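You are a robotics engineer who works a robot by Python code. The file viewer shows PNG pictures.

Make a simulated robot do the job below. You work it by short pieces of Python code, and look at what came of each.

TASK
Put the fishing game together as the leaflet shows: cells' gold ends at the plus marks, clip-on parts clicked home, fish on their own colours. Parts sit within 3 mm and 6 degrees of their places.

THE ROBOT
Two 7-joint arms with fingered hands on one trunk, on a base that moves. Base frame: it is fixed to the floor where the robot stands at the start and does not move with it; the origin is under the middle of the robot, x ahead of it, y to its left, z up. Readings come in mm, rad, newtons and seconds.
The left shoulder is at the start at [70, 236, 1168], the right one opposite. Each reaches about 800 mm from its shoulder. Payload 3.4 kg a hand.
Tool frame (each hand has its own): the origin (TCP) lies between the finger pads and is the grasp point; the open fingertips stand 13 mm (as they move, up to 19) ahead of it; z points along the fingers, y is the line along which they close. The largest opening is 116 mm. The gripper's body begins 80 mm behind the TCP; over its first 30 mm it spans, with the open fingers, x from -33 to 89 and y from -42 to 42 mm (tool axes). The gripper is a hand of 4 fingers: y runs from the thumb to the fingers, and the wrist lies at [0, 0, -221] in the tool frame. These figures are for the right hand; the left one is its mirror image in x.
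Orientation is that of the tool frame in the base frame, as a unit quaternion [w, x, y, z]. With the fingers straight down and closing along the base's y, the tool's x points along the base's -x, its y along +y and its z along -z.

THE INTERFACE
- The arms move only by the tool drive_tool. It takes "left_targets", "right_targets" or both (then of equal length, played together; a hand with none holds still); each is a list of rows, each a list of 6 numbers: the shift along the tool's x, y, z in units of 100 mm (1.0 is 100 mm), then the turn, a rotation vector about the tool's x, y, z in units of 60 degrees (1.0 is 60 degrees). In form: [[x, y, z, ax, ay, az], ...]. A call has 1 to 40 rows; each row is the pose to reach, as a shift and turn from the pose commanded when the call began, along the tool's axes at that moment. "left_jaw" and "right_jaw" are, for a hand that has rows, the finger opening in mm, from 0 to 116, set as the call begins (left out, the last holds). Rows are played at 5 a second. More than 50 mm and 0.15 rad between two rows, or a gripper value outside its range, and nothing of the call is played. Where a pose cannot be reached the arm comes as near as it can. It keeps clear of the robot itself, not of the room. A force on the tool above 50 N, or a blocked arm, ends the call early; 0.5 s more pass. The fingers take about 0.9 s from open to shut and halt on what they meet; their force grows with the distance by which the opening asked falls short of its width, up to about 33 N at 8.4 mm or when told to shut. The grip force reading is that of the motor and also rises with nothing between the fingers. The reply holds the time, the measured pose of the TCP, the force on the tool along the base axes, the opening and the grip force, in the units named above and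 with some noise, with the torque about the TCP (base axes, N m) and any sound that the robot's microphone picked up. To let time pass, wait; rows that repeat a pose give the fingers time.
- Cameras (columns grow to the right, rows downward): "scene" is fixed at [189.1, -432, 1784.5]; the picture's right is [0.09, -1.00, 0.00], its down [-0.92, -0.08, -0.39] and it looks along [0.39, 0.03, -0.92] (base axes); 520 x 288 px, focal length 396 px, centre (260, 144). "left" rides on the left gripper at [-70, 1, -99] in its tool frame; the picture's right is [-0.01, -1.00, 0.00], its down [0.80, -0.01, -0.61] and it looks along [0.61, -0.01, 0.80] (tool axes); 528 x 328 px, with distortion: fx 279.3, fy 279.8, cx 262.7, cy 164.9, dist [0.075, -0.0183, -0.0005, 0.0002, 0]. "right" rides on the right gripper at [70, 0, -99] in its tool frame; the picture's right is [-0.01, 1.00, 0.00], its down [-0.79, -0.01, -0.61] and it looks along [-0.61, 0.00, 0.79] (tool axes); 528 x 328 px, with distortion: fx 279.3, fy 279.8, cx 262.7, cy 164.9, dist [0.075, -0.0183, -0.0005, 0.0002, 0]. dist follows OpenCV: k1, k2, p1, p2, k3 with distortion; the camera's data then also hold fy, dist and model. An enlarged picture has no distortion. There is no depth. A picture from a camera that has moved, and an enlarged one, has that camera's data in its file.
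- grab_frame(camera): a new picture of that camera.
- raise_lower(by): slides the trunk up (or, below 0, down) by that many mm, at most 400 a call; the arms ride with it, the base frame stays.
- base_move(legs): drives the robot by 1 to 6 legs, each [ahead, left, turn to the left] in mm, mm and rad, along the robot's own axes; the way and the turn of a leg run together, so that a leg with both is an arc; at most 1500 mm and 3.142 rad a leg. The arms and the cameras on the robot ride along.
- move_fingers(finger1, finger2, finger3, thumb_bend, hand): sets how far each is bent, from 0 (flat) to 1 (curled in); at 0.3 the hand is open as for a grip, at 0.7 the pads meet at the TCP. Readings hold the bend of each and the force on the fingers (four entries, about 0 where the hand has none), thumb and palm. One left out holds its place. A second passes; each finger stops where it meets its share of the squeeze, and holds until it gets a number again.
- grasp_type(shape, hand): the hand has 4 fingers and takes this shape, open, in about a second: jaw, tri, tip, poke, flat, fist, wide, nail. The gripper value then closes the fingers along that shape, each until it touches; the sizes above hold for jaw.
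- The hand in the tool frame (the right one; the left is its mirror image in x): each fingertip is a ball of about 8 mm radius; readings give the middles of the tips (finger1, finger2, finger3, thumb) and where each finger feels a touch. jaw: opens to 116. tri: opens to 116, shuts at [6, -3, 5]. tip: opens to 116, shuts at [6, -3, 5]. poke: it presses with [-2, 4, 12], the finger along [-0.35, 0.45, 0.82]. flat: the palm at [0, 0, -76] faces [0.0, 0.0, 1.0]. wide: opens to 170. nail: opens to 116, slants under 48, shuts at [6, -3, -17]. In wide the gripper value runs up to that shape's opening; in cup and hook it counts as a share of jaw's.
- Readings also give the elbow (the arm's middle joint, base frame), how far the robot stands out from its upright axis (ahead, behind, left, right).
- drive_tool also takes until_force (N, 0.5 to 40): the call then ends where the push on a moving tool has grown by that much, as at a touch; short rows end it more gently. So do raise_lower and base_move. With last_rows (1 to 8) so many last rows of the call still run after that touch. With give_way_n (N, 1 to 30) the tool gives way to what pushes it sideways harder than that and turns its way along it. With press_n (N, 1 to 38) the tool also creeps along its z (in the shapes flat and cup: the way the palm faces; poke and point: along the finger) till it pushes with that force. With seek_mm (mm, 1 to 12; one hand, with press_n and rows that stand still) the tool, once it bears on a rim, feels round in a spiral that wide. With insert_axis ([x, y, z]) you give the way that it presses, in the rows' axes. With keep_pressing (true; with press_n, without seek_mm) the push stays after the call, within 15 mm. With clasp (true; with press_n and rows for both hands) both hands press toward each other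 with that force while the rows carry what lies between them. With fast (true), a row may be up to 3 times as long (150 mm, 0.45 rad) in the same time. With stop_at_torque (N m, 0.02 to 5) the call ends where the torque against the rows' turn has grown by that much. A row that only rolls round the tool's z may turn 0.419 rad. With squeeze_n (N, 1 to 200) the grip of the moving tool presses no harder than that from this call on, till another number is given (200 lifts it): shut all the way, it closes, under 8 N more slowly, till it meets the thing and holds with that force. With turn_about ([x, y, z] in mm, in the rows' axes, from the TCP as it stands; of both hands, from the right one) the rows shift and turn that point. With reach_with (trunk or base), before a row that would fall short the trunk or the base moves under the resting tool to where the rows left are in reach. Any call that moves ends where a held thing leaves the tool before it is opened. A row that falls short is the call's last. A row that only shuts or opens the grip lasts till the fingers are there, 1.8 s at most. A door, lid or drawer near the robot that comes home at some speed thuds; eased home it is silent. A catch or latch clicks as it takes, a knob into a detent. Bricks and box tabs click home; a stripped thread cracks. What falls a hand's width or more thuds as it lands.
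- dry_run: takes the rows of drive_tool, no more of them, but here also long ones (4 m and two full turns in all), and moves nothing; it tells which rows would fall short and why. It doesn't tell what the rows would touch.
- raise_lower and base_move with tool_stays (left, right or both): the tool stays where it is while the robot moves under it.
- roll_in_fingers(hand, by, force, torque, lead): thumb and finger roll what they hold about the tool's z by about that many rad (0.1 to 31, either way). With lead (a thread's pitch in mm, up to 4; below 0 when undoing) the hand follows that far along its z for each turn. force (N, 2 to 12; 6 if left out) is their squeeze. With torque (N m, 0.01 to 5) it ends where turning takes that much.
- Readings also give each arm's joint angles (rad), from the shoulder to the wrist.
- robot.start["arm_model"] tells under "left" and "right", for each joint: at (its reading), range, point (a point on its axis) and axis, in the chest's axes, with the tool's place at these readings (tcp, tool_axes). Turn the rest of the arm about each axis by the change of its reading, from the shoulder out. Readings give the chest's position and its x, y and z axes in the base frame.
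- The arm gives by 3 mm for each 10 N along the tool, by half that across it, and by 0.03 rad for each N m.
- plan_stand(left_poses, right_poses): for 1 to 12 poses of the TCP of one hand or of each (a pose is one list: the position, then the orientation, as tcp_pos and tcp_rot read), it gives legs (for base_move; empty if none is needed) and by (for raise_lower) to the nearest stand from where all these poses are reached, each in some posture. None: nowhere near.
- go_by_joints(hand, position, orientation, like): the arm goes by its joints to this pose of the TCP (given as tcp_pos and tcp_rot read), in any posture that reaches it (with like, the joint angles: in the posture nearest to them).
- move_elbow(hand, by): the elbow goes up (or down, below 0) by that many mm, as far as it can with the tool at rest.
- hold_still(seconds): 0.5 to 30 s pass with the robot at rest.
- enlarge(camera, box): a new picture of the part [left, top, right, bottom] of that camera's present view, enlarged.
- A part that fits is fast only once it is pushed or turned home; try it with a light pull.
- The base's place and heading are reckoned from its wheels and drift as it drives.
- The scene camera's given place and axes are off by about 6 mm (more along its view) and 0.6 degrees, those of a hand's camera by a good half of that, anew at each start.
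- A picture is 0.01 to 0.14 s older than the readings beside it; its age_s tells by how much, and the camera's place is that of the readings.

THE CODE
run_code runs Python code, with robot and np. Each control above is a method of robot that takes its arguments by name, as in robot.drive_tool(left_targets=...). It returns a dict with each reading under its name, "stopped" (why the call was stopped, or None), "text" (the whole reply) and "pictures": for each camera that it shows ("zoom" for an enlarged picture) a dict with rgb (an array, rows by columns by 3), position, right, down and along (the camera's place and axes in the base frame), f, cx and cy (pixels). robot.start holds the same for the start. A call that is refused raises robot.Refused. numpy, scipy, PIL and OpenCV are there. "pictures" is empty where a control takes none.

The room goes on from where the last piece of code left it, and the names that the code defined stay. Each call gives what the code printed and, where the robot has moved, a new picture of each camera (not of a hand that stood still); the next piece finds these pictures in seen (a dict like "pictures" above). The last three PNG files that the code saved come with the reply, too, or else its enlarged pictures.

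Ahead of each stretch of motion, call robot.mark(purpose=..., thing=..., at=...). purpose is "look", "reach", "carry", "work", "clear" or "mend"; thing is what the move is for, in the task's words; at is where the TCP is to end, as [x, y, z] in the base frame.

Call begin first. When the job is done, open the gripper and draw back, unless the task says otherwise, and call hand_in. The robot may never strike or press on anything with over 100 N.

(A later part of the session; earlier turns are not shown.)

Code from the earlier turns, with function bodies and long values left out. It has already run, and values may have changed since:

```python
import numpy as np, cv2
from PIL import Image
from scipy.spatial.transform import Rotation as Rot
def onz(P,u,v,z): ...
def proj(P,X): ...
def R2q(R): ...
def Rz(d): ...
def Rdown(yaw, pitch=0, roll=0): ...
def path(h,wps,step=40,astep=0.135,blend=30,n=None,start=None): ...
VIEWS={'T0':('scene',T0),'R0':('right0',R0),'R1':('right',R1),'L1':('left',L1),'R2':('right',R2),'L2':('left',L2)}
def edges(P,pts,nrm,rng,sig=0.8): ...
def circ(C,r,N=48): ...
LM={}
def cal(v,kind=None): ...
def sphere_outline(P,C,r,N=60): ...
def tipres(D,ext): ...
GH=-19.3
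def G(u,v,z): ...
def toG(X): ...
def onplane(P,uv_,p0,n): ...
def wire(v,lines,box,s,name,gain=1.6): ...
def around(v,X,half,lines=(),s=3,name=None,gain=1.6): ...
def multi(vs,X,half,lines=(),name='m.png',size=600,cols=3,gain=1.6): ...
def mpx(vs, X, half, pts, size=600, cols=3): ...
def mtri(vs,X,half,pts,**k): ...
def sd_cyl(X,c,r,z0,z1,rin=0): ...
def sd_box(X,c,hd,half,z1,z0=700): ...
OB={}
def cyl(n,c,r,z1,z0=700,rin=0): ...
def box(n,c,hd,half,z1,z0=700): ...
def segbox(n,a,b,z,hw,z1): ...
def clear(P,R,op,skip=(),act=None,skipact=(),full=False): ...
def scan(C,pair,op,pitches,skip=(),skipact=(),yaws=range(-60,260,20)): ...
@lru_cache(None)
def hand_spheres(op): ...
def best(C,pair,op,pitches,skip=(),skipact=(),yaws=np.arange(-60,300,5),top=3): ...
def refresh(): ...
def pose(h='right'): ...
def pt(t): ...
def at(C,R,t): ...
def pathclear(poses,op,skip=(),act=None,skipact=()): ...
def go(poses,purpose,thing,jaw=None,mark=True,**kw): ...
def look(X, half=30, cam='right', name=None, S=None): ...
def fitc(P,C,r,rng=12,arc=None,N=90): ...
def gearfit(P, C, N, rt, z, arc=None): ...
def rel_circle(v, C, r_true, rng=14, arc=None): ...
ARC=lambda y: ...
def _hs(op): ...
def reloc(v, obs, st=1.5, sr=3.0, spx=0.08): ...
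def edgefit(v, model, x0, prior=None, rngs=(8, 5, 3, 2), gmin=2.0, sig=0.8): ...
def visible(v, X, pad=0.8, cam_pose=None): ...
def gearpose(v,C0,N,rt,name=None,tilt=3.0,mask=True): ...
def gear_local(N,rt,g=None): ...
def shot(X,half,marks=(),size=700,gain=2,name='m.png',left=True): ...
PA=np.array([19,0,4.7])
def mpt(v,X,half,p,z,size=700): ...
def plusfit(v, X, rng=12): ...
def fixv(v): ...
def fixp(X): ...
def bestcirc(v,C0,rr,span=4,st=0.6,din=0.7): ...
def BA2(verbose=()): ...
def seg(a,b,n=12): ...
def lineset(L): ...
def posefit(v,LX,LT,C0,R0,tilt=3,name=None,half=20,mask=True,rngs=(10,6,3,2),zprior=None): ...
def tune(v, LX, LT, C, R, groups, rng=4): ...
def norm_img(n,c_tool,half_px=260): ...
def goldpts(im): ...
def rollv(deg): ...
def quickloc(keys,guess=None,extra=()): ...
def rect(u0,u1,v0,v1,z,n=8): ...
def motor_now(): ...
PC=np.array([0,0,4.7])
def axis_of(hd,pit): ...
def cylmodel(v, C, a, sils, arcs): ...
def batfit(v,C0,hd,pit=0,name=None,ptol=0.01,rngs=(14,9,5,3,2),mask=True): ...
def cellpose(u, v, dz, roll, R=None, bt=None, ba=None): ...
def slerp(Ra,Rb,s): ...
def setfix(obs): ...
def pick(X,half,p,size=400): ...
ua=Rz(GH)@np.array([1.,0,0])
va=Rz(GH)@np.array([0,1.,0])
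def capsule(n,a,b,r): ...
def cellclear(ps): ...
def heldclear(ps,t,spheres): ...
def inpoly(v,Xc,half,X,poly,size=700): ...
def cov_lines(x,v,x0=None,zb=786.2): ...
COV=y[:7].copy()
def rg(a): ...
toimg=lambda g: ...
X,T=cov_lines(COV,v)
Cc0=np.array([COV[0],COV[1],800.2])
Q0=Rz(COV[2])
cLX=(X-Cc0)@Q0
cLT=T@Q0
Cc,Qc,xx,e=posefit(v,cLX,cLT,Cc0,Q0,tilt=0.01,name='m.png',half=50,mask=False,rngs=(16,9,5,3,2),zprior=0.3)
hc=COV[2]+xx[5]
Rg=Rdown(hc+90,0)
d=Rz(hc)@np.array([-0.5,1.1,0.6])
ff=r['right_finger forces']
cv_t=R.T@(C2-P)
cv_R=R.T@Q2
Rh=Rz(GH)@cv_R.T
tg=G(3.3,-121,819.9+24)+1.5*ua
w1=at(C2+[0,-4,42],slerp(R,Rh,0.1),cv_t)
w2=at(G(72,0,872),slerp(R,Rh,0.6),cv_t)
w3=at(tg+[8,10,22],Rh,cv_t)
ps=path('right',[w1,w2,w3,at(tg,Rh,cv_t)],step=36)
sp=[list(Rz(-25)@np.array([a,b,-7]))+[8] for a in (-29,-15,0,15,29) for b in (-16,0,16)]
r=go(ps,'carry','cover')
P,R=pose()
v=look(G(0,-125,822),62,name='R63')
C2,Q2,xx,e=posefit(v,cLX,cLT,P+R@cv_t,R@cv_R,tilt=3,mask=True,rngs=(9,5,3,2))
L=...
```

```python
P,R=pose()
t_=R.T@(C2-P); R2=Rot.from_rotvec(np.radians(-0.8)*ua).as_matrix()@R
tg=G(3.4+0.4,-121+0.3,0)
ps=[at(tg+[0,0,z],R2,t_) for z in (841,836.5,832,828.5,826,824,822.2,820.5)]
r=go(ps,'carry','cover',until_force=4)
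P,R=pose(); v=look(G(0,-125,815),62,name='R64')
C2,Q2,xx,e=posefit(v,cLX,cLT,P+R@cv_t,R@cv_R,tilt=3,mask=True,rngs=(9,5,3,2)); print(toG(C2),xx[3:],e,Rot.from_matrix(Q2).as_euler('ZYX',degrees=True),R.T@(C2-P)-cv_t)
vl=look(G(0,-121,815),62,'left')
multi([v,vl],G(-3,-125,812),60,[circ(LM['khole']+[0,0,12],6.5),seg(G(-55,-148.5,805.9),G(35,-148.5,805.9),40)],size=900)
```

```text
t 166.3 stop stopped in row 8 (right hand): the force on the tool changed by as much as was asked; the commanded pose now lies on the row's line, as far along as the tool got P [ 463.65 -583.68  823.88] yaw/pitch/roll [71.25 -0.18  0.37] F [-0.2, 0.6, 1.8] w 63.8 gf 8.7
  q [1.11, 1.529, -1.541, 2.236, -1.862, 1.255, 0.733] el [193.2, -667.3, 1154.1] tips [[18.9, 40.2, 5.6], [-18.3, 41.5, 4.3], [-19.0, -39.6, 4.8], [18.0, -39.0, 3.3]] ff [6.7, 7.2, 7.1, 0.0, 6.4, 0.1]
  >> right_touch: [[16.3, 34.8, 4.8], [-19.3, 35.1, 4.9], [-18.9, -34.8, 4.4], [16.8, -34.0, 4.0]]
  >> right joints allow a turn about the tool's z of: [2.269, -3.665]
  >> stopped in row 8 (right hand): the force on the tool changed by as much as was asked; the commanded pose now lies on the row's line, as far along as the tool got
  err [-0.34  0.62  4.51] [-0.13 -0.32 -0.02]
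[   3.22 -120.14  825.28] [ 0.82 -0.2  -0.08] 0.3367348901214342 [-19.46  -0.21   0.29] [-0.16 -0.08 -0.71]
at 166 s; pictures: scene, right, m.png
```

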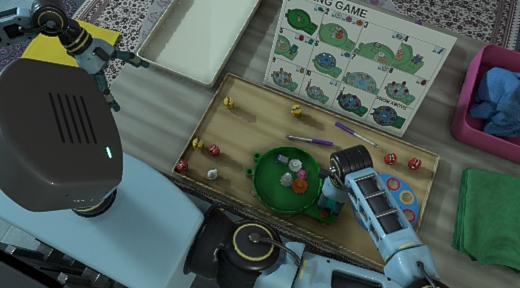

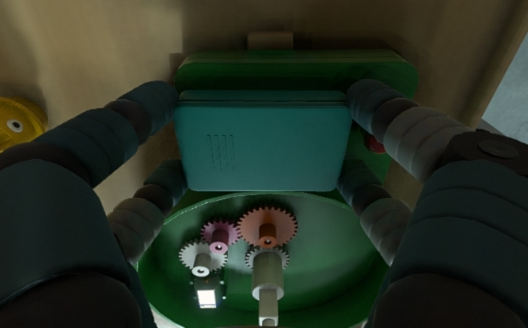

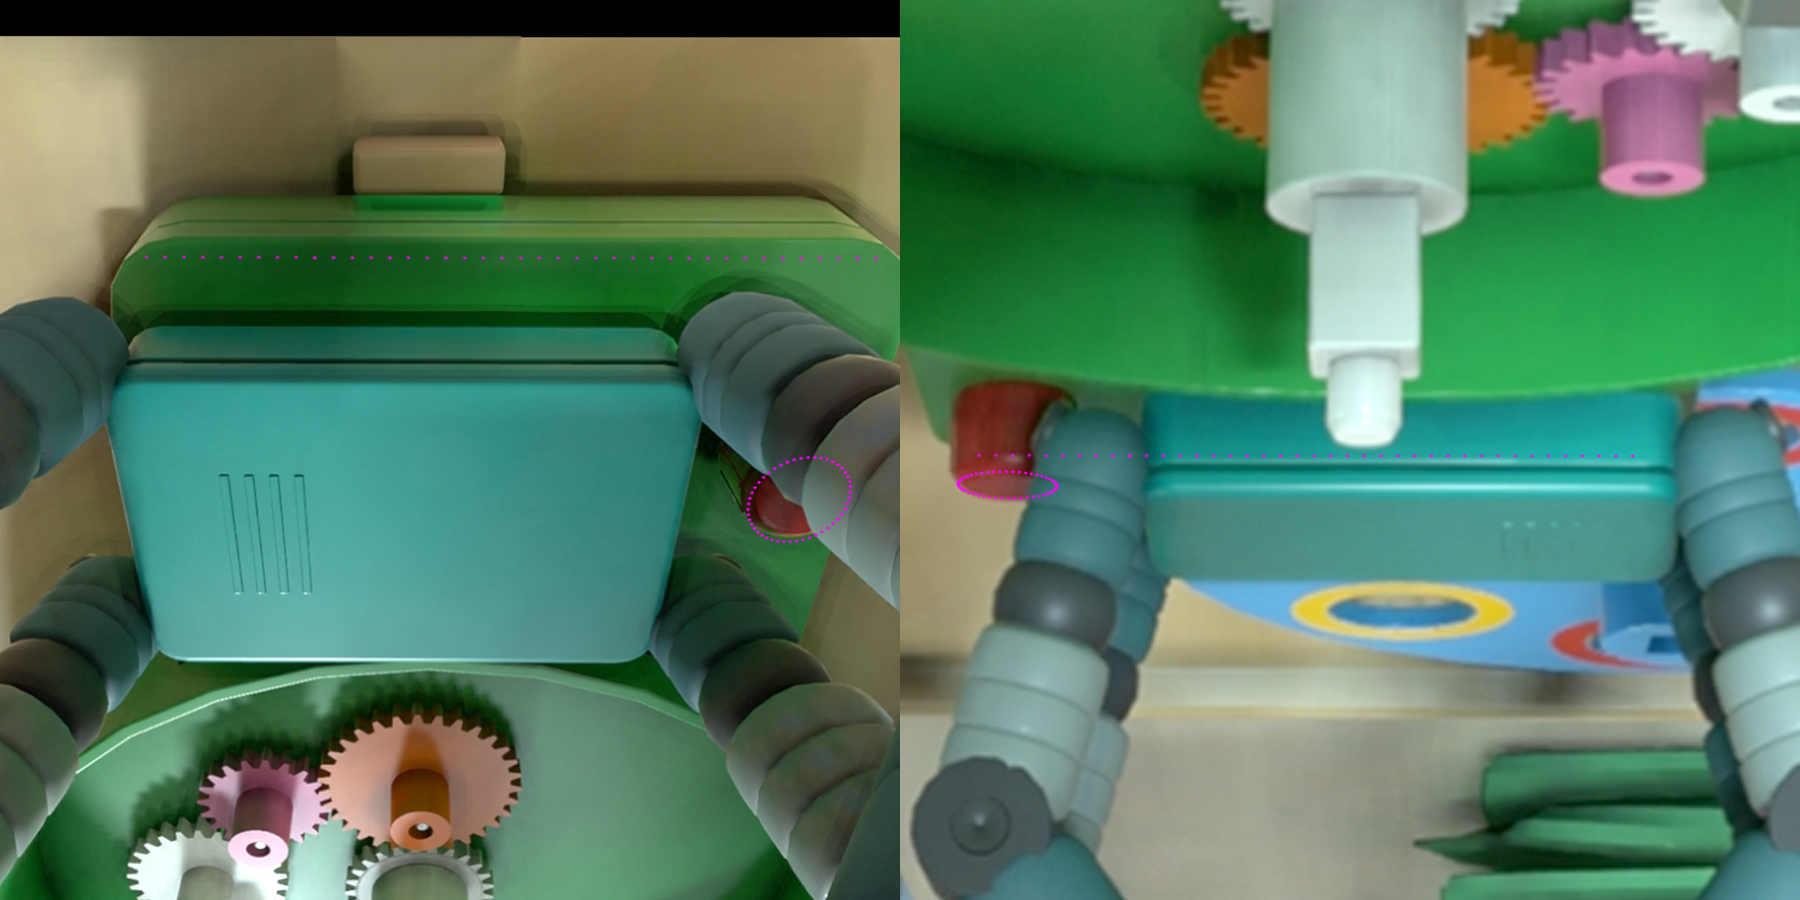

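```python
P,R=pose()
d0=-0.5*va
ps=[(P+d0+[0,0,-z],R) for z in (2,4,6,8,10,12)]
r=go(ps,'work','cover',until_force=16)
P,R=pose(); v=look(G(0,-125,815),62,name='R65')
C2,Q2,xx,e=posefit(v,cLX,cLT,P+R@cv_t,R@cv_R,tilt=3,mask=True,rngs=(14,9,5,3,2)); print(toG(C2),xx[3:],e,Rot.from_matrix(Q2).as_euler('ZYX',degrees=True),R.T@(C2-P)-cv_t)
vl=look(G(0,-121,815),62,'left')
multi([v,vl],G(-3,-125,812),60,[circ(LM['khole']+[0,0,12],6.5),seg(G(-55,-148.5,805.9),G(35,-148.5,805.9),40)],size=900)
```

```text
t 167.9 stop None P [ 464.01 -583.41  818.17] yaw/pitch/roll [71.32 -0.6   0.27] F [-0.5, -0.7, 18.5] w 63.3 gf 9.3
  q [1.094, 1.518, -1.548, 2.224, -1.881, 1.241, 0.737] el [195.6, -669.8, 1149.0] tips [[18.9, 40.2, 5.6], [-18.3, 41.5, 4.3], [-19.0, -39.6, 4.8], [18.0, -38.5, 3.8]] ff [8.6, 7.4, 7.4, 0.0, 7.8, 0.1]
  >> right_touch: [[16.4, 34.8, 5.1], [-19.2, 34.4, 5.3], [-18.9, -34.7, 5.1], [15.5, -34.0, 4.8]]
  >> right joints allow a turn about the tool's z of: [2.269, -3.665]
  err [0.53 0.75 6.29] [-0.43  0.04  0.06]
[   3.58 -122.43  822.31] [ 6.6  -1.66  0.06] 0.46425137381594167 [-19.26   0.21   5.81] [ 2.55 -0.16 -3.43]
at 168 s; pictures: scene, right, m.png
```

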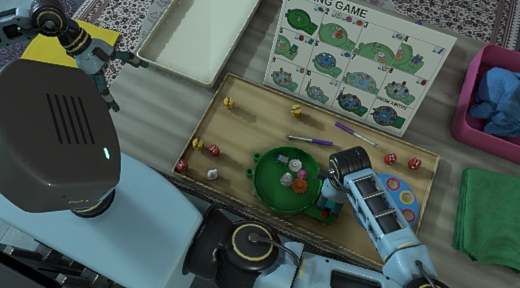

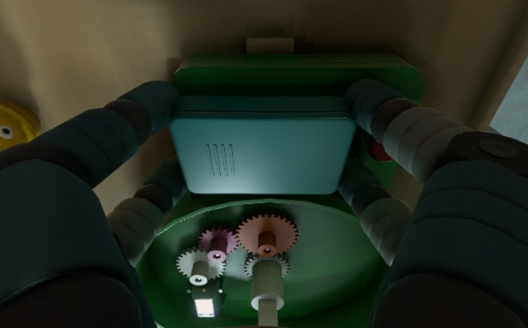

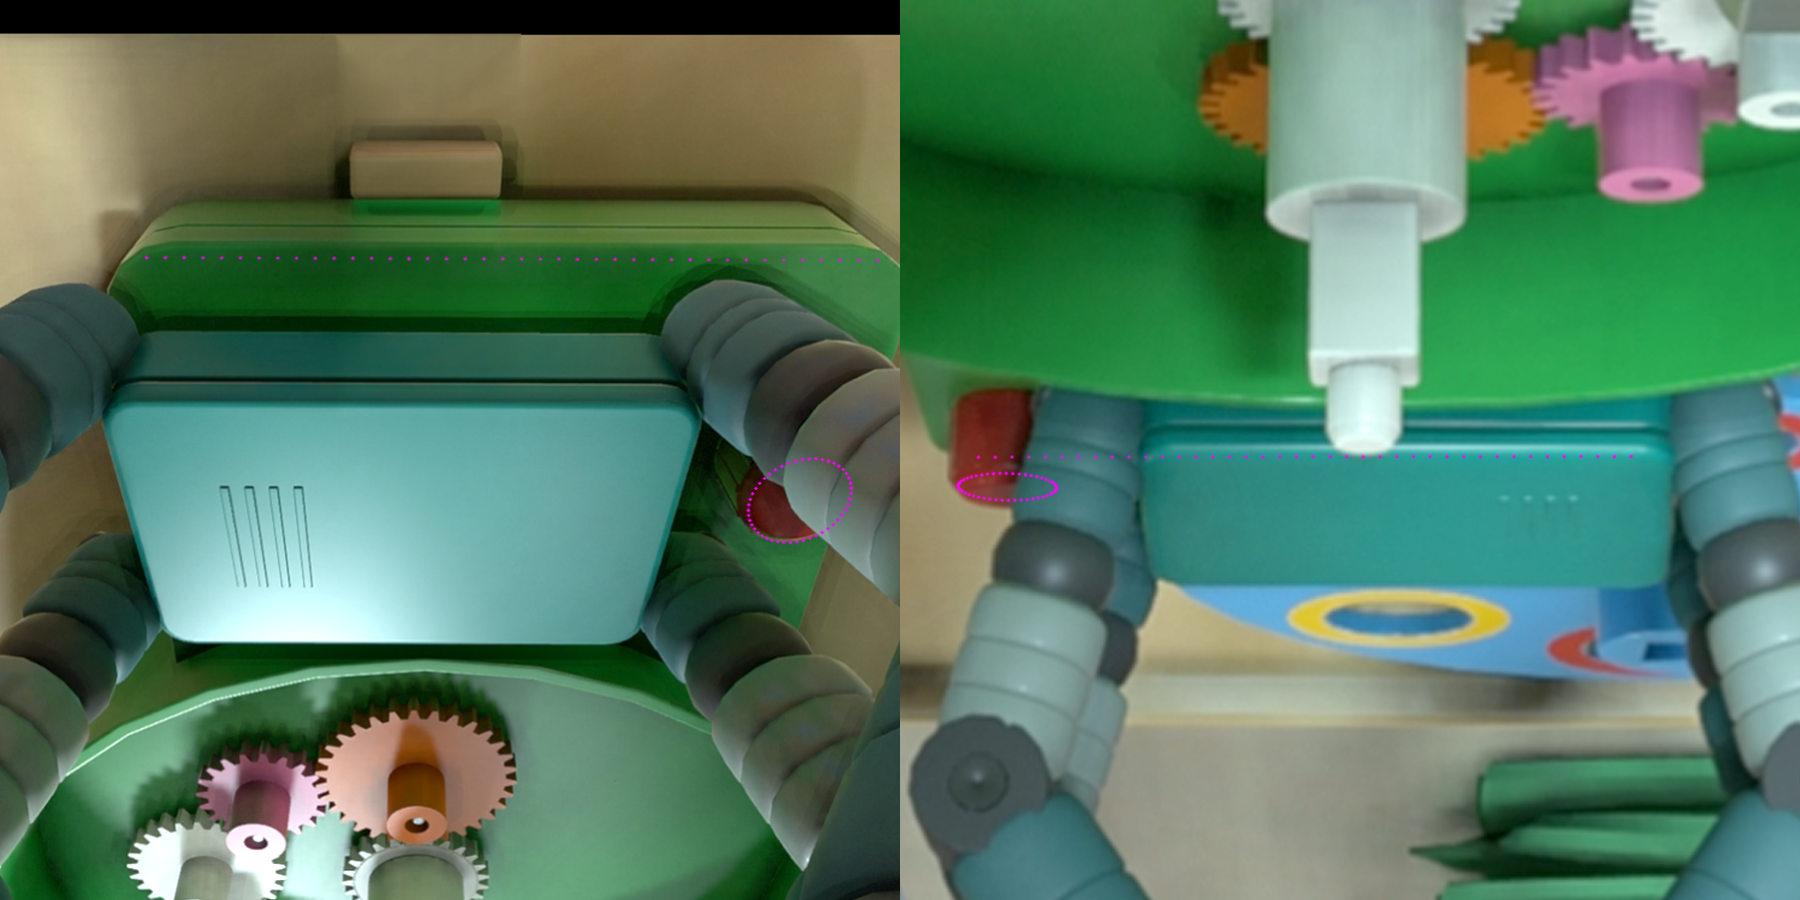

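```python
Qg=Rot.from_rotvec(np.radians(-7)*ua).as_matrix()@Rz(GH)
for rl in (-10,-6,-3):
  for dv in (-1.5,0,1.5):
    Qg=Rot.from_rotvec(np.radians(rl)*ua).as_matrix()@Rz(GH)
    c_,q_,xx,e=posefit(v,cLX,cLT,G(3.6,-120.5+dv,822.5),Qg,tilt=10,mask=True,rngs=(14,9,5,3,2)); print(rl,dv,toG(c_),round(e,2),Rot.from_matrix(q_).as_euler('ZYX',degrees=True))
ims=[]
for k in ['pin1','pin2','pin3','spin']:
    vv=look(LM[k],9); ims.append(around(vv,LM[k],9,[circ(LM[k],1.1 if k!='spin' else 3.05,12)],400,None,1.8))
Image.fromarray(np.hstack(ims)).save('m2.png')
```

```text
-10 -1.5 [   3.37 -121.97  821.33] 0.25 [-19.29   0.18   7.18]
-10 0 [   3.59 -117.95  822.6 ] 0.29 [-19.35   0.08  -7.94]
-10 1.5 [   3.58 -117.96  822.62] 0.3 [-19.39   0.04  -7.97]
-6 -1.5 [   3.42 -122.15  821.73] 0.31 [-19.37   0.08   6.62]
-6 0 [   3.6  -117.95  822.61] 0.31 [-19.37   0.08  -7.95]
-6 1.5 [   3.58 -117.96  822.62] 0.3 [-19.4    0.03  -7.96]
-3 -1.5 [   3.46 -122.22  821.87] 0.44 [-19.33   0.13   6.43]
-3 0 [   3.59 -117.94  822.59] 0.29 [-19.39   0.03  -7.95]
-3 1.5 [   3.58 -117.96  822.62] 0.29 [-19.39   0.03  -7.95]
Traceback (most recent call last):
  File "code153", line 8, in <module>
    vv=look(LM[k],9); ims.append(around(vv,LM[k],9,[circ(LM[k],1.1 if k!='spin' else 3.05,12)],400,None,1.8))
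  File "code23", line 31, in look
    P=mosaic(cam,[max(0,c[0]-h),max(0,c[1]-h),min(Wd,c[0]+h),min(H,c[1]+h)],S)
  File "code2", line 10, in mosaic
    out=np.zeros((OH,OW,3),np.float32); wt=np.zeros((OH,OW),np.float32)
ValueError: negative dimensions are not allowed
at 168 s; pictures: 1344_zoom.png, 1346_zoom.png, 1348_zoom.png
```

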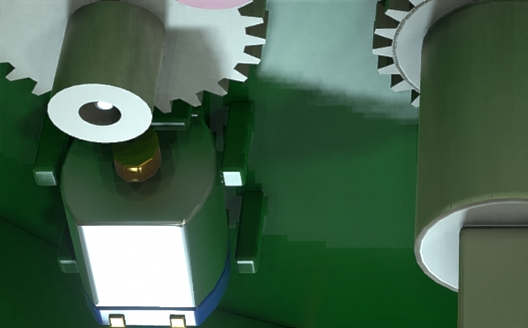

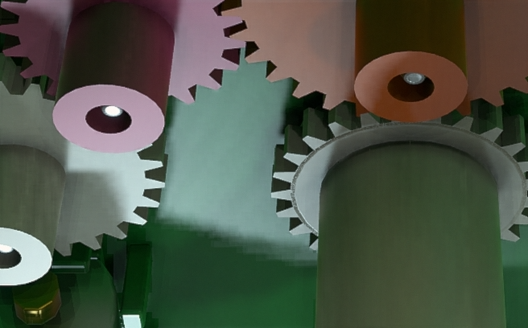

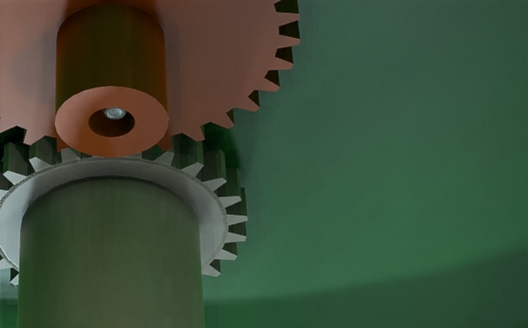

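```python
def linefit(v,a,b,rng=10,n=40):
    X=seg(a,b,n); p=proj(v,X); t=p[-1]-p[0]; t/=np.linalg.norm(t); nn=np.tile([t[1],-t[0]],(n,1))
    s,g=edges(v,p,nn,rng,0.8); q=p+s[:,None]*nn
    return np.array([toG(onz(v,*qq,a[2])) for qq in q])
for nm in ('R63','R64','R65'):
    vv=cal(nm)
    A=linefit(vv,G(-40,-150.6,805.9),G(25,-150.6,805.9),8); B=linefit(vv,G(-40,-151,786.2),G(-15,-151,786.2),10)
    print(nm,'deck top edge v',np.percentile(A[:,1],[25,50,75]),'foot',np.percentile(B[:,1],[25,50,75]))
vv=cal('R63'); print('slot edge',np.percentile(linefit(vv,G(-18,-137.5,806.5),G(25,-137.5,806.5),6)[:,1],[25,50,75]))
a=around(vv,G(31,-138,810),8,[circ(G(30.9,-137.8,812.2),0.3,8)],600,None,2.5); b=around(vv,G(-23.6,-138,810),8,[circ(G(-23.65,-137.8,812.2),0.3,8)],600,None,2.5)
Image.fromarray(np.hstack([a,b])).save('m.png')
v49=cal('R49'); around(v49,G(30,-121,810),24,[],900,'m2.png',2);
```

```text
R63 deck top edge v [-151.34 -151.3  -151.3 ] foot [-149.49 -149.49 -149.49]
R64 deck top edge v [-151.03 -151.03 -151.  ] foot [-150.64 -150.6  -150.6 ]
R65 deck top edge v [-150.53 -150.49 -150.48] foot [-150.23 -150.23 -150.15]
slot edge [-137.54 -137.5  -137.36]
at 168 s; pictures: m.png, m2.png
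```

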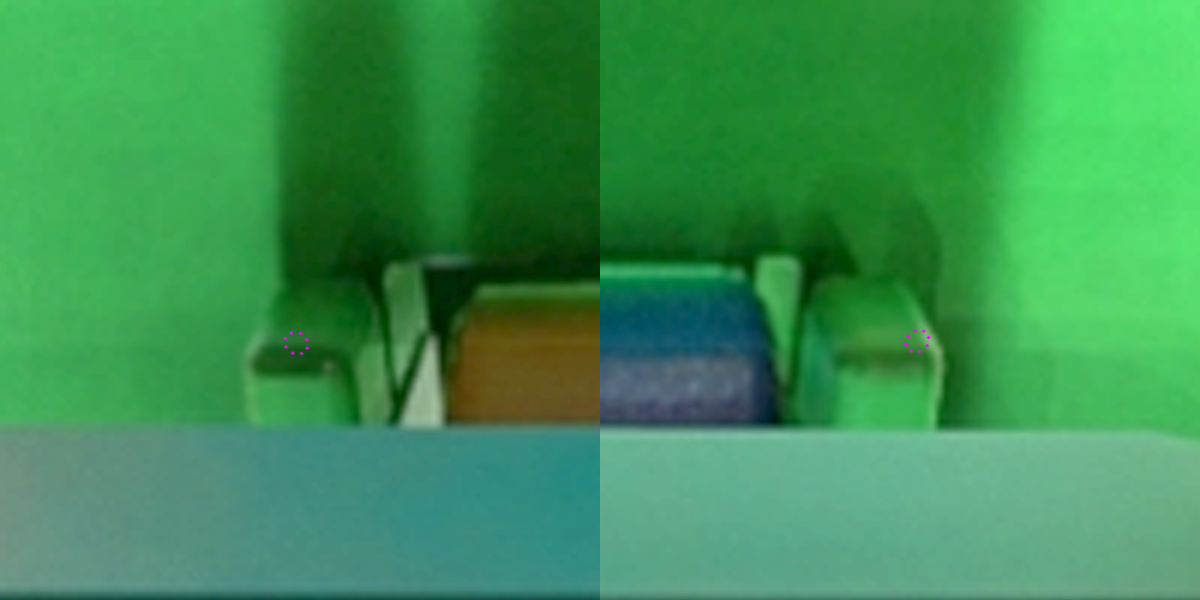

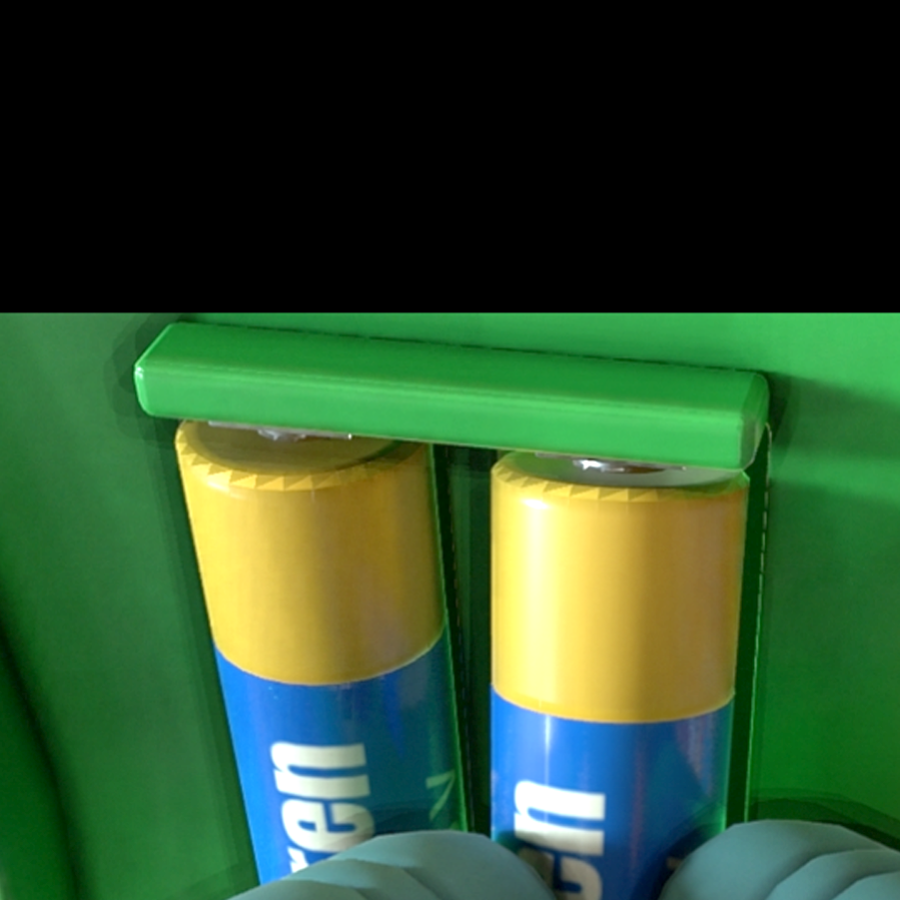

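```python
P,R=pose()
r=go([(P+[0,0,2.5],R),(P+[0,0,5],R)],'mend','cover')
def covfit(rolls=(-8,-4,0),z=822.5,name=None):
    v=look(G(0,-125,815),62,name=name)
    A=linefit(v,G(-40,-150.9,805.9),G(25,-150.9,805.9),8); ov=np.median(A[:,1])+151.6; print('v offset',ov)
    for rl in rolls:
        Qg=Rot.from_rotvec(np.radians(rl)*ua).as_matrix()@Rz(GH)
        c_,q_,xx,e=posefit(v,cLX,cLT,G(3.6,-121+ov-rl*0.245,z),Qg,tilt=10,mask=True,rngs=(14,9,5,3,2)); print(rl,toG(c_)-[0,ov,0],round(e,2),Rot.from_matrix(q_).as_euler('ZYX',degrees=True))
    vl=look(G(0,-121,815),62,'left')
    multi([v,vl],G(-3,-125,812),60,[circ(LM['khole']+[0,0,12],6.5)],size=900)
    return v
v=covfit(name='R66')
```

```text
t 168.6 stop None P [ 463.84 -585.35  819.28] yaw/pitch/roll [71.36 -0.42  0.34] F [0.2, 0.5, 8.6] w 63.3 gf 9.1
  q [1.094, 1.52, -1.546, 2.225, -1.878, 1.243, 0.737] el [195.7, -673.1, 1151.9] tips [[18.9, 40.2, 5.6], [-18.3, 41.5, 4.3], [-19.0, -39.6, 4.8], [18.0, -38.5, 3.8]] ff [7.7, 7.6, 7.6, 0.0, 7.0, 0.0]
  >> right_touch: [[16.5, 35.0, 3.9], [-19.0, 34.3, 5.5], [-18.5, -34.1, 4.7], [15.5, -33.8, 4.5]]
  >> right joints allow a turn about the tool's z of: [2.269, -3.665]
  err [-0.17 -1.95 -3.88] [0.19 0.01 0.05]
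v offset -0.3900495750718562
-8 [   4.11 -119.3   823.67] 0.29 [-19.26   0.21  -7.95]
-4 [   4.13 -119.29  823.66] 0.29 [-19.21   0.28  -7.93]
0 [   4.13 -119.28  823.64] 0.29 [-19.25   0.22  -7.92]
at 169 s; pictures: scene, m.png
```

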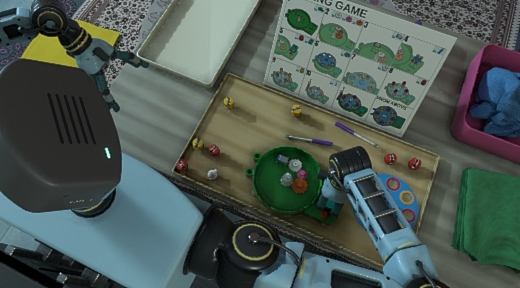

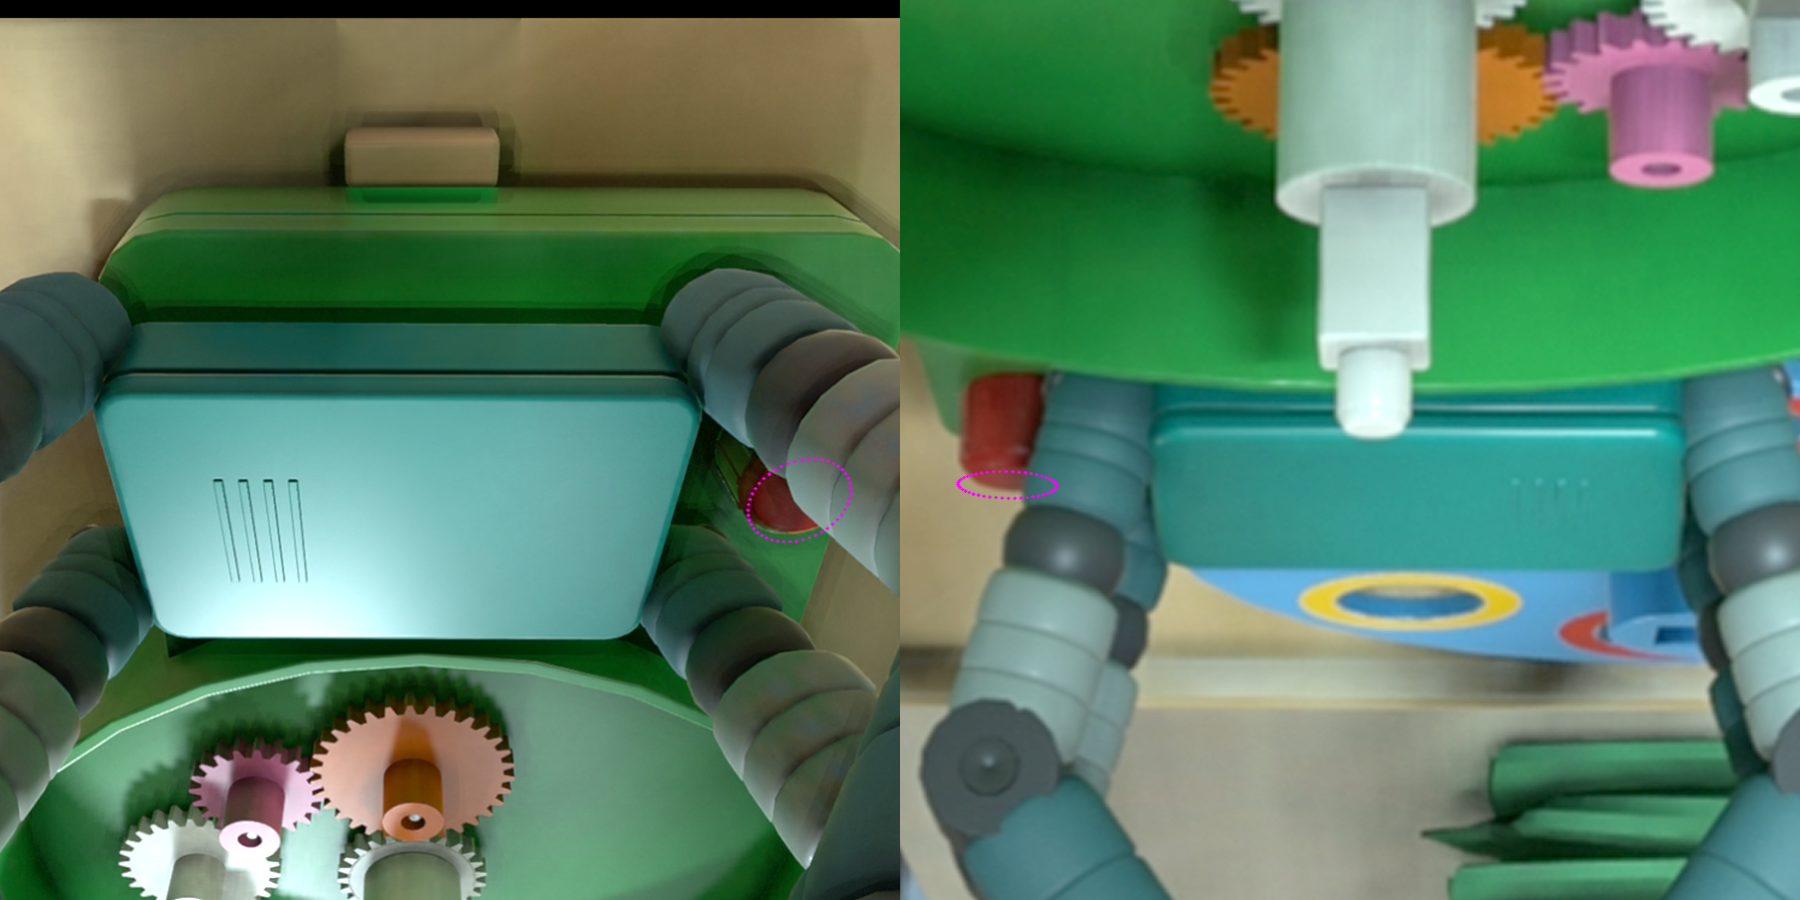

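```python
P,R=pose()
r=go([(P+[0,0,2.0]-0.5*va,R),(P+[0,0,2.5]-1.3*va,R),(P+[0,0,2.5]-2.0*va,R)],'mend','cover')
v=covfit(name='R67')
```

```text
t 169.5 stop None P [ 463.94 -586.07  818.65] yaw/pitch/roll [71.27 -0.12  0.39] F [0.3, 1.6, 1.6] w 63.3 gf 9.0
  q [1.094, 1.531, -1.543, 2.225, -1.869, 1.239, 0.726] el [193.5, -668.2, 1150.6] tips [[18.9, 40.2, 5.6], [-18.3, 41.5, 4.3], [-19.0, -39.6, 4.8], [18.0, -38.5, 3.8]] ff [6.8, 7.5, 7.5, 0.0, 6.2, 0.0]
  >> right_touch: [[15.3, 35.4, 5.1], [-19.0, 35.0, 5.4], [-19.0, -35.8, 4.9], [15.6, -34.3, 4.2]]
  >> right joints allow a turn about the tool's z of: [2.269, -3.665]
  err [ 0.76  1.17 -3.13] [ 0.3  -0.05 -0.1 ]
v offset 0.9942008947856493
-8 [   4.44 -118.58  821.65] 0.18 [-19.51  -0.02 -11.01]
-4 [   4.44 -121.33  822.5 ] 0.28 [-19.29   0.15  -6.3 ]
0 [   4.44 -121.33  822.51] 0.29 [-19.29   0.16  -6.3 ]
at 170 s; pictures: scene, m.png
```

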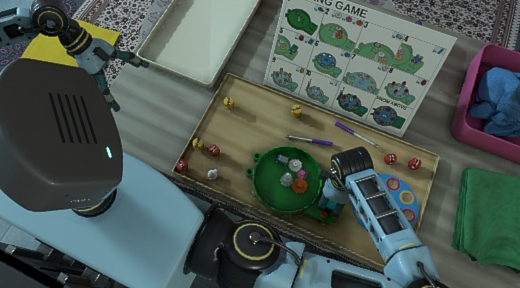

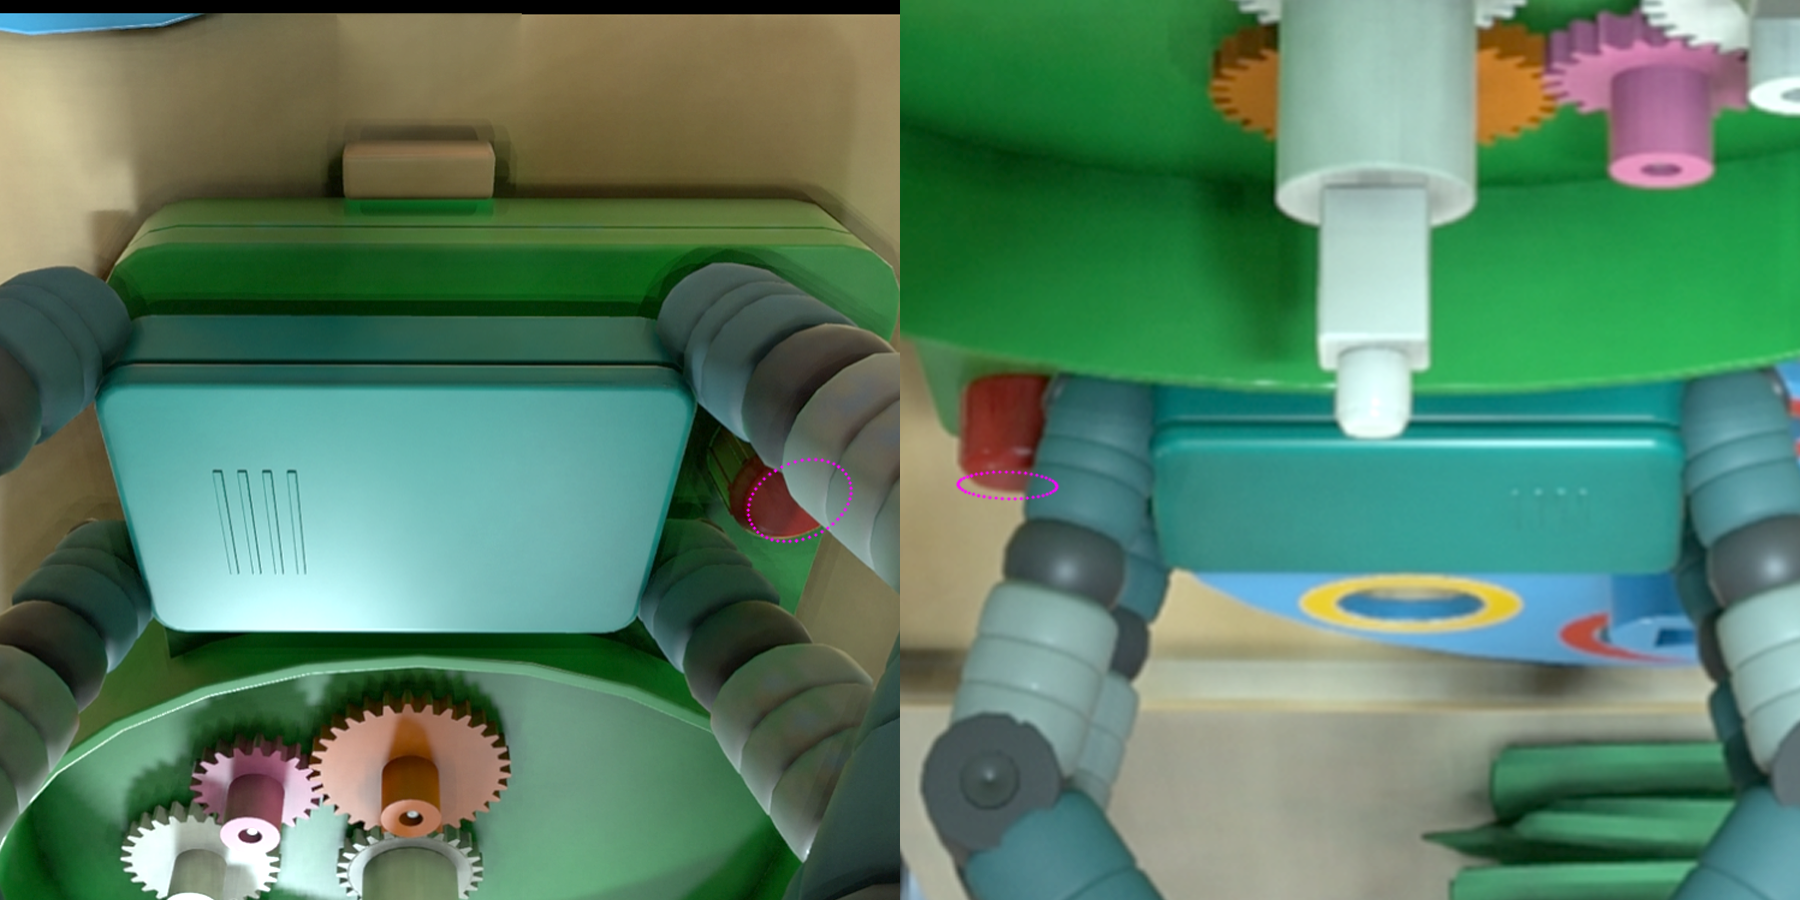

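```python
P,R=pose()
r=go([(P+[0,0,0.5]+0.5*va,R),(P+[0,0,1.5]+0.8*va,R),(P+[0,0,9]+va,R),(P+[0,0,18]+va,R),(P+[0,0,24]+va,R)],'mend','cover',jaw=74)
v=covfit(name='R68',rolls=(-8,-4,0,4),z=823)
```

```text
t 171.6 stop None P [ 464.11 -585.85  843.06] yaw/pitch/roll [71.27 -0.28  0.35] F [-1.5, -0.5, 0.1] w 74.1 gf 0.2
  q [1.126, 1.559, -1.499, 2.262, -1.82, 1.299, 0.717] el [187.7, -666.4, 1159.3] tips [[18.8, 43.9, 5.7], [-18.6, 45.0, 5.8], [-18.5, -45.0, 5.1], [19.2, -44.6, 5.4]] ff [0.0, 0.0, 0.0, 0.0, 0.0, 0.0]
  >> right joints allow a turn about the tool's z of: [2.269, -3.665]
  err [-0.15 -0.72  0.41] [-0.16  0.01  0.  ]
v offset -0.3689621567904453
-8 [   3.72 -119.79  821.59] 0.33 [-20.61  -0.27  -4.31]
-4 [   3.72 -121.52  821.88] 0.3 [-20.4    0.05   0.52]
0 [   3.74 -121.52  821.89] 0.29 [-20.37   0.12   0.51]
4 [   3.74 -121.52  821.89] 0.31 [-20.36   0.13   0.5 ]
at 172 s; pictures: scene, right, m.png
```

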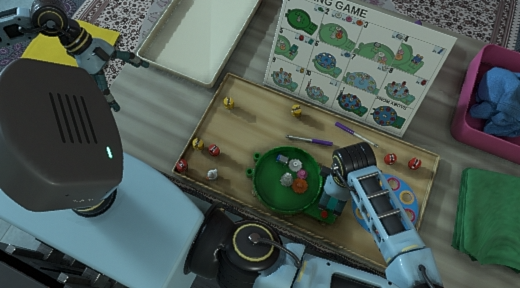

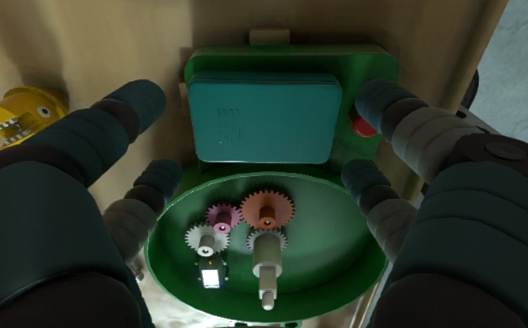

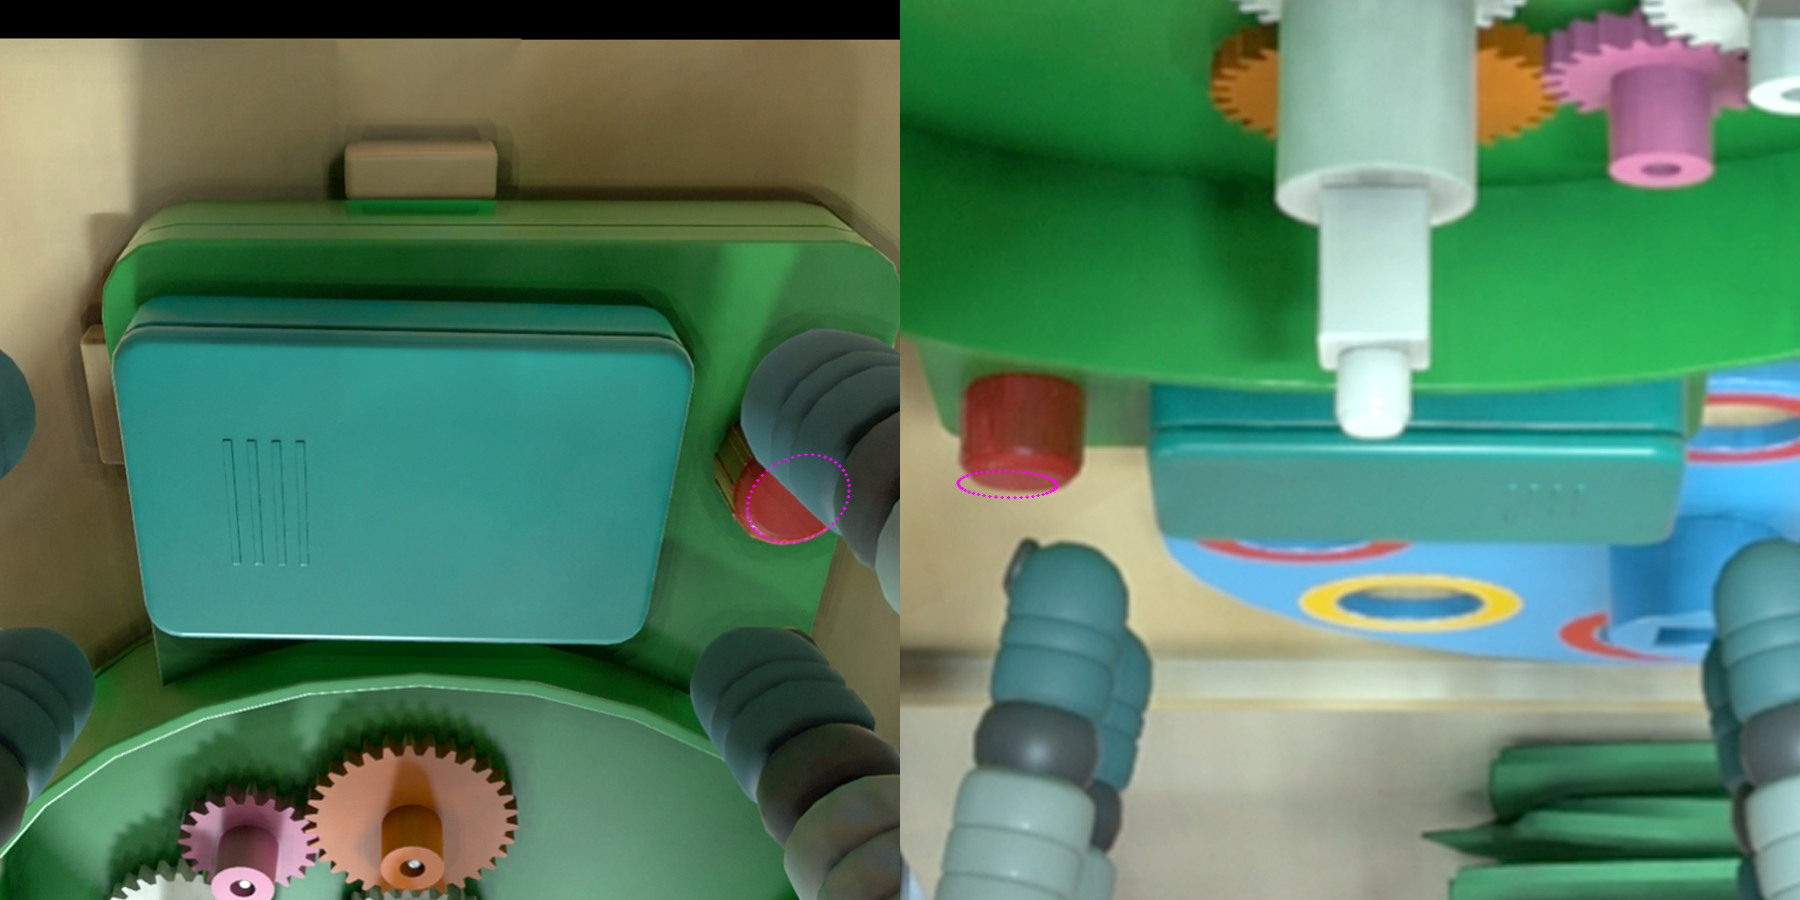

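```python
P,R=pose()
Rp=Rdown(71,12)
top=G(3.9,-121.6,0)
A0=pt(PA)
ps=[at(A0*0.65+0.35*(top+[0,0,838]),slerp(R,Rp,0.35),PA),at(A0*0.2+0.8*(top+[0,0,838]),slerp(R,Rp,0.8),PA),at(top+[0,0,837],Rp,PA)]+[at(top+[0,0,z],Rp,PA) for z in (835,833,831,829,827,825,823,821,819,817)]
print(pathclear(ps[:4],0))
r=go(ps,'work','cover',jaw=0,squeeze_n=25,until_force=18)
print(toG(pt(PA)))
vl=look(G(0,-121,815),62,'left'); v=look(G(0,-125,815),62)
multi([v,vl],G(-3,-125,812),60,[circ(LM['khole']+[0,0,12],6.5)],size=900)
```

```text
(13.5, 'cellB', 'At')
t 174.8 stop stopped in row 12 (right hand): the force on the tool changed by as much as was asked; the commanded pose now lies on the row's line, as far along as the tool got P [ 468.06 -567.25  837.47] yaw/pitch/roll [70.64 11.43  0.44] F [-1.8, 0.9, 6.8] w 0.0 gf 0.1
  q [1.094, 1.606, -1.503, 2.21, -1.627, 1.131, 0.564] el [176.1, -666.0, 1164.2] tips [[19.3, 9.9, 4.8], [-18.6, 7.2, 5.7], [-18.8, -6.3, 4.7], [18.9, -5.3, 4.6]] ff [4.5, 0.0, 0.0, 0.0, 2.2, 0.1]
  >> right_touch: [[23.4, 10.4, 12.8], -, -, [21.9, -4.3, 12.5]]
  >> right joints allow a turn about the tool's z of: [2.443, -3.491]
  >> heard: snap
  >> stopped in row 12 (right hand): the force on the tool changed by as much as was asked; the commanded pose now lies on the row's line, as far along as the tool got
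  err [-1.51  0.   11.92] [-0.4   0.6  -0.27]
[   2.33 -122.18  829.1 ]
at 175 s; pictures: scene, right, m.png
```

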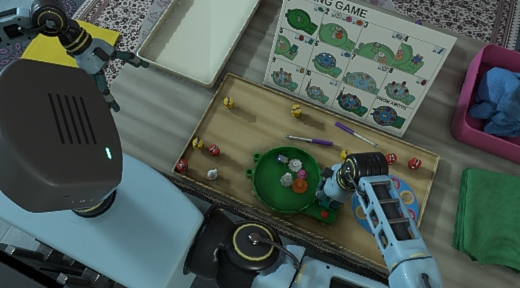

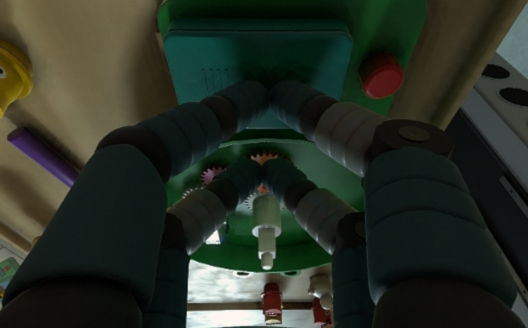

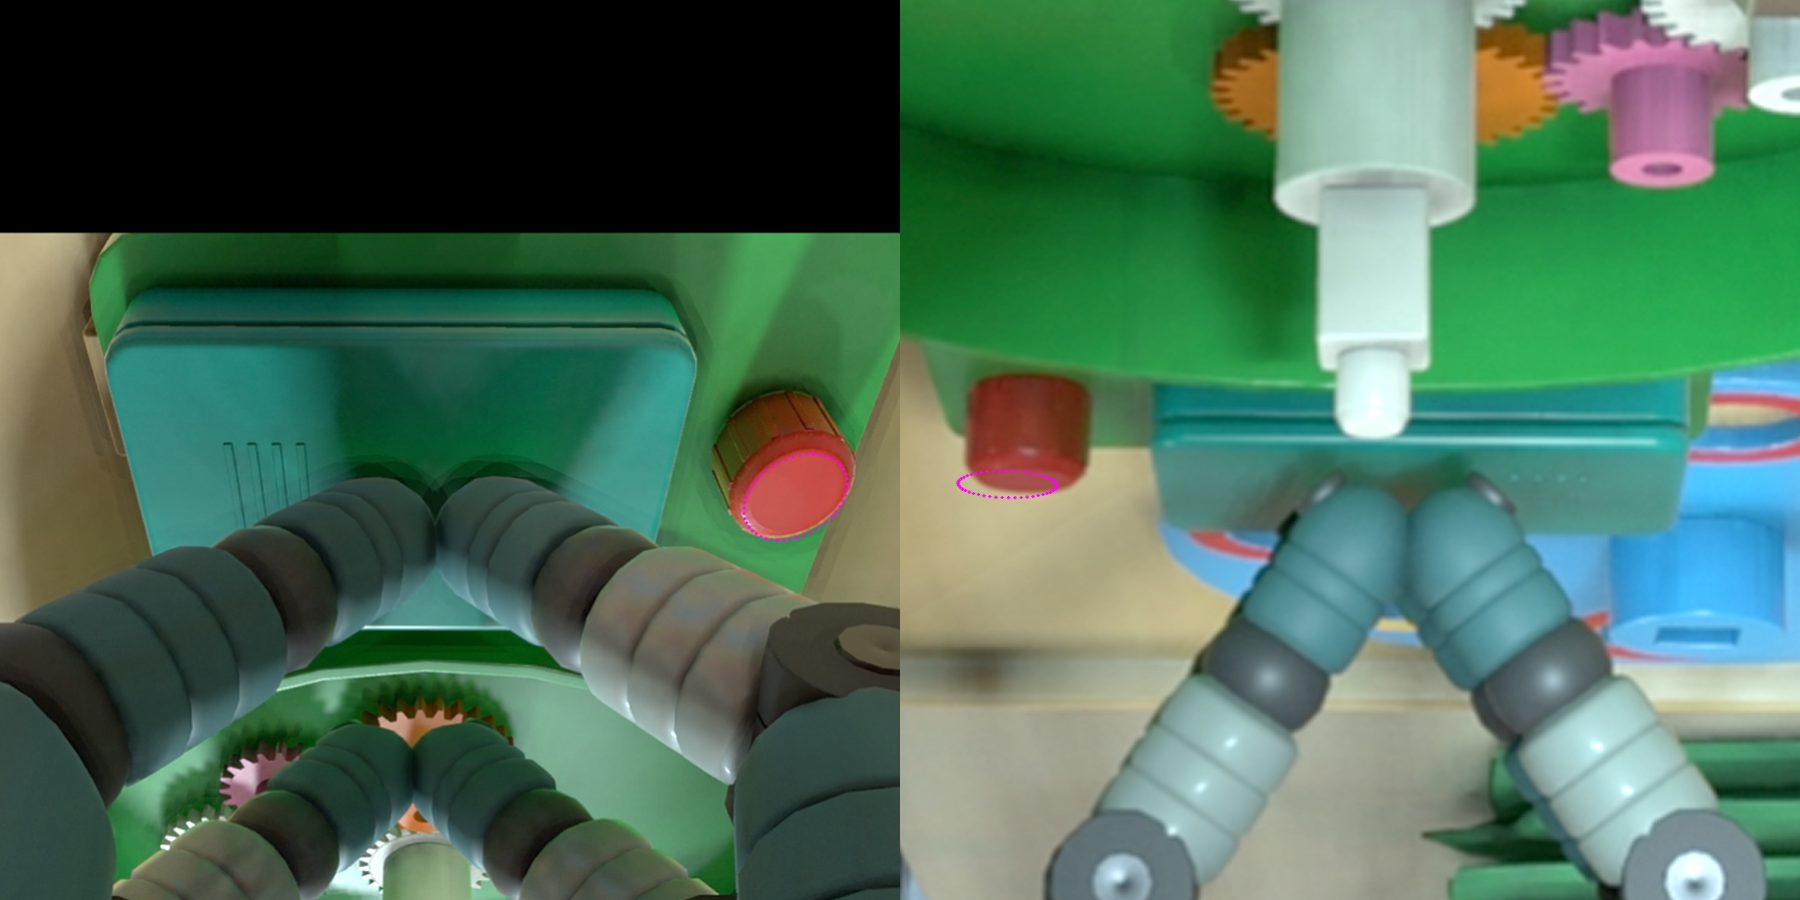

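```python
box('cover',G(3.6,-121,0),GH,(34.7,21.5),820)
DCn=np.mean([LM['ring%d'%i] for i in range(8)],0); print(DCn,[round(np.degrees(np.arctan2(*(LM['ring%d'%i]-DCn)[1::-1])),2) for i in range(8)],np.mean([np.linalg.norm(LM['ring%d'%i]-DCn) for i in range(8)]))
names=[]
for k in VIEWS:
    vv=cal(k); q=proj(vv,DCn+[0,0,17]); H_,W_=vv['rgb'].shape[:2]
    if (DCn-vv['position'])@vv['along']>0 and 20<q[0]<W_-20 and 20<q[1]<H_-20: names.append((round(vv['f']/np.linalg.norm(DCn-vv['position']),1),k))
print(sorted(names)[::-1])
ks=[k for _,k in sorted(names)[::-1][:6]]
multi([cal(k) for k in ks],DCn+[0,0,12],24,[circ(DCn+[0,0,17],15),circ(DCn,15)],size=600)
```

```text
[ 459.17 -722.89  791.29] [np.float64(23.37), np.float64(-21.63), np.float64(-66.61), np.float64(-111.56), np.float64(-156.67), np.float64(158.33), np.float64(113.45), np.float64(68.43)] 61.79823630693396
[(np.float64(2.8), 'R1'), (np.float64(2.2), 'T0'), (np.float64(2.0), 'R0'), (np.float64(2.0), 'L8'), (np.float64(2.0), 'L2')]
at 175 s; pictures: m.png
```

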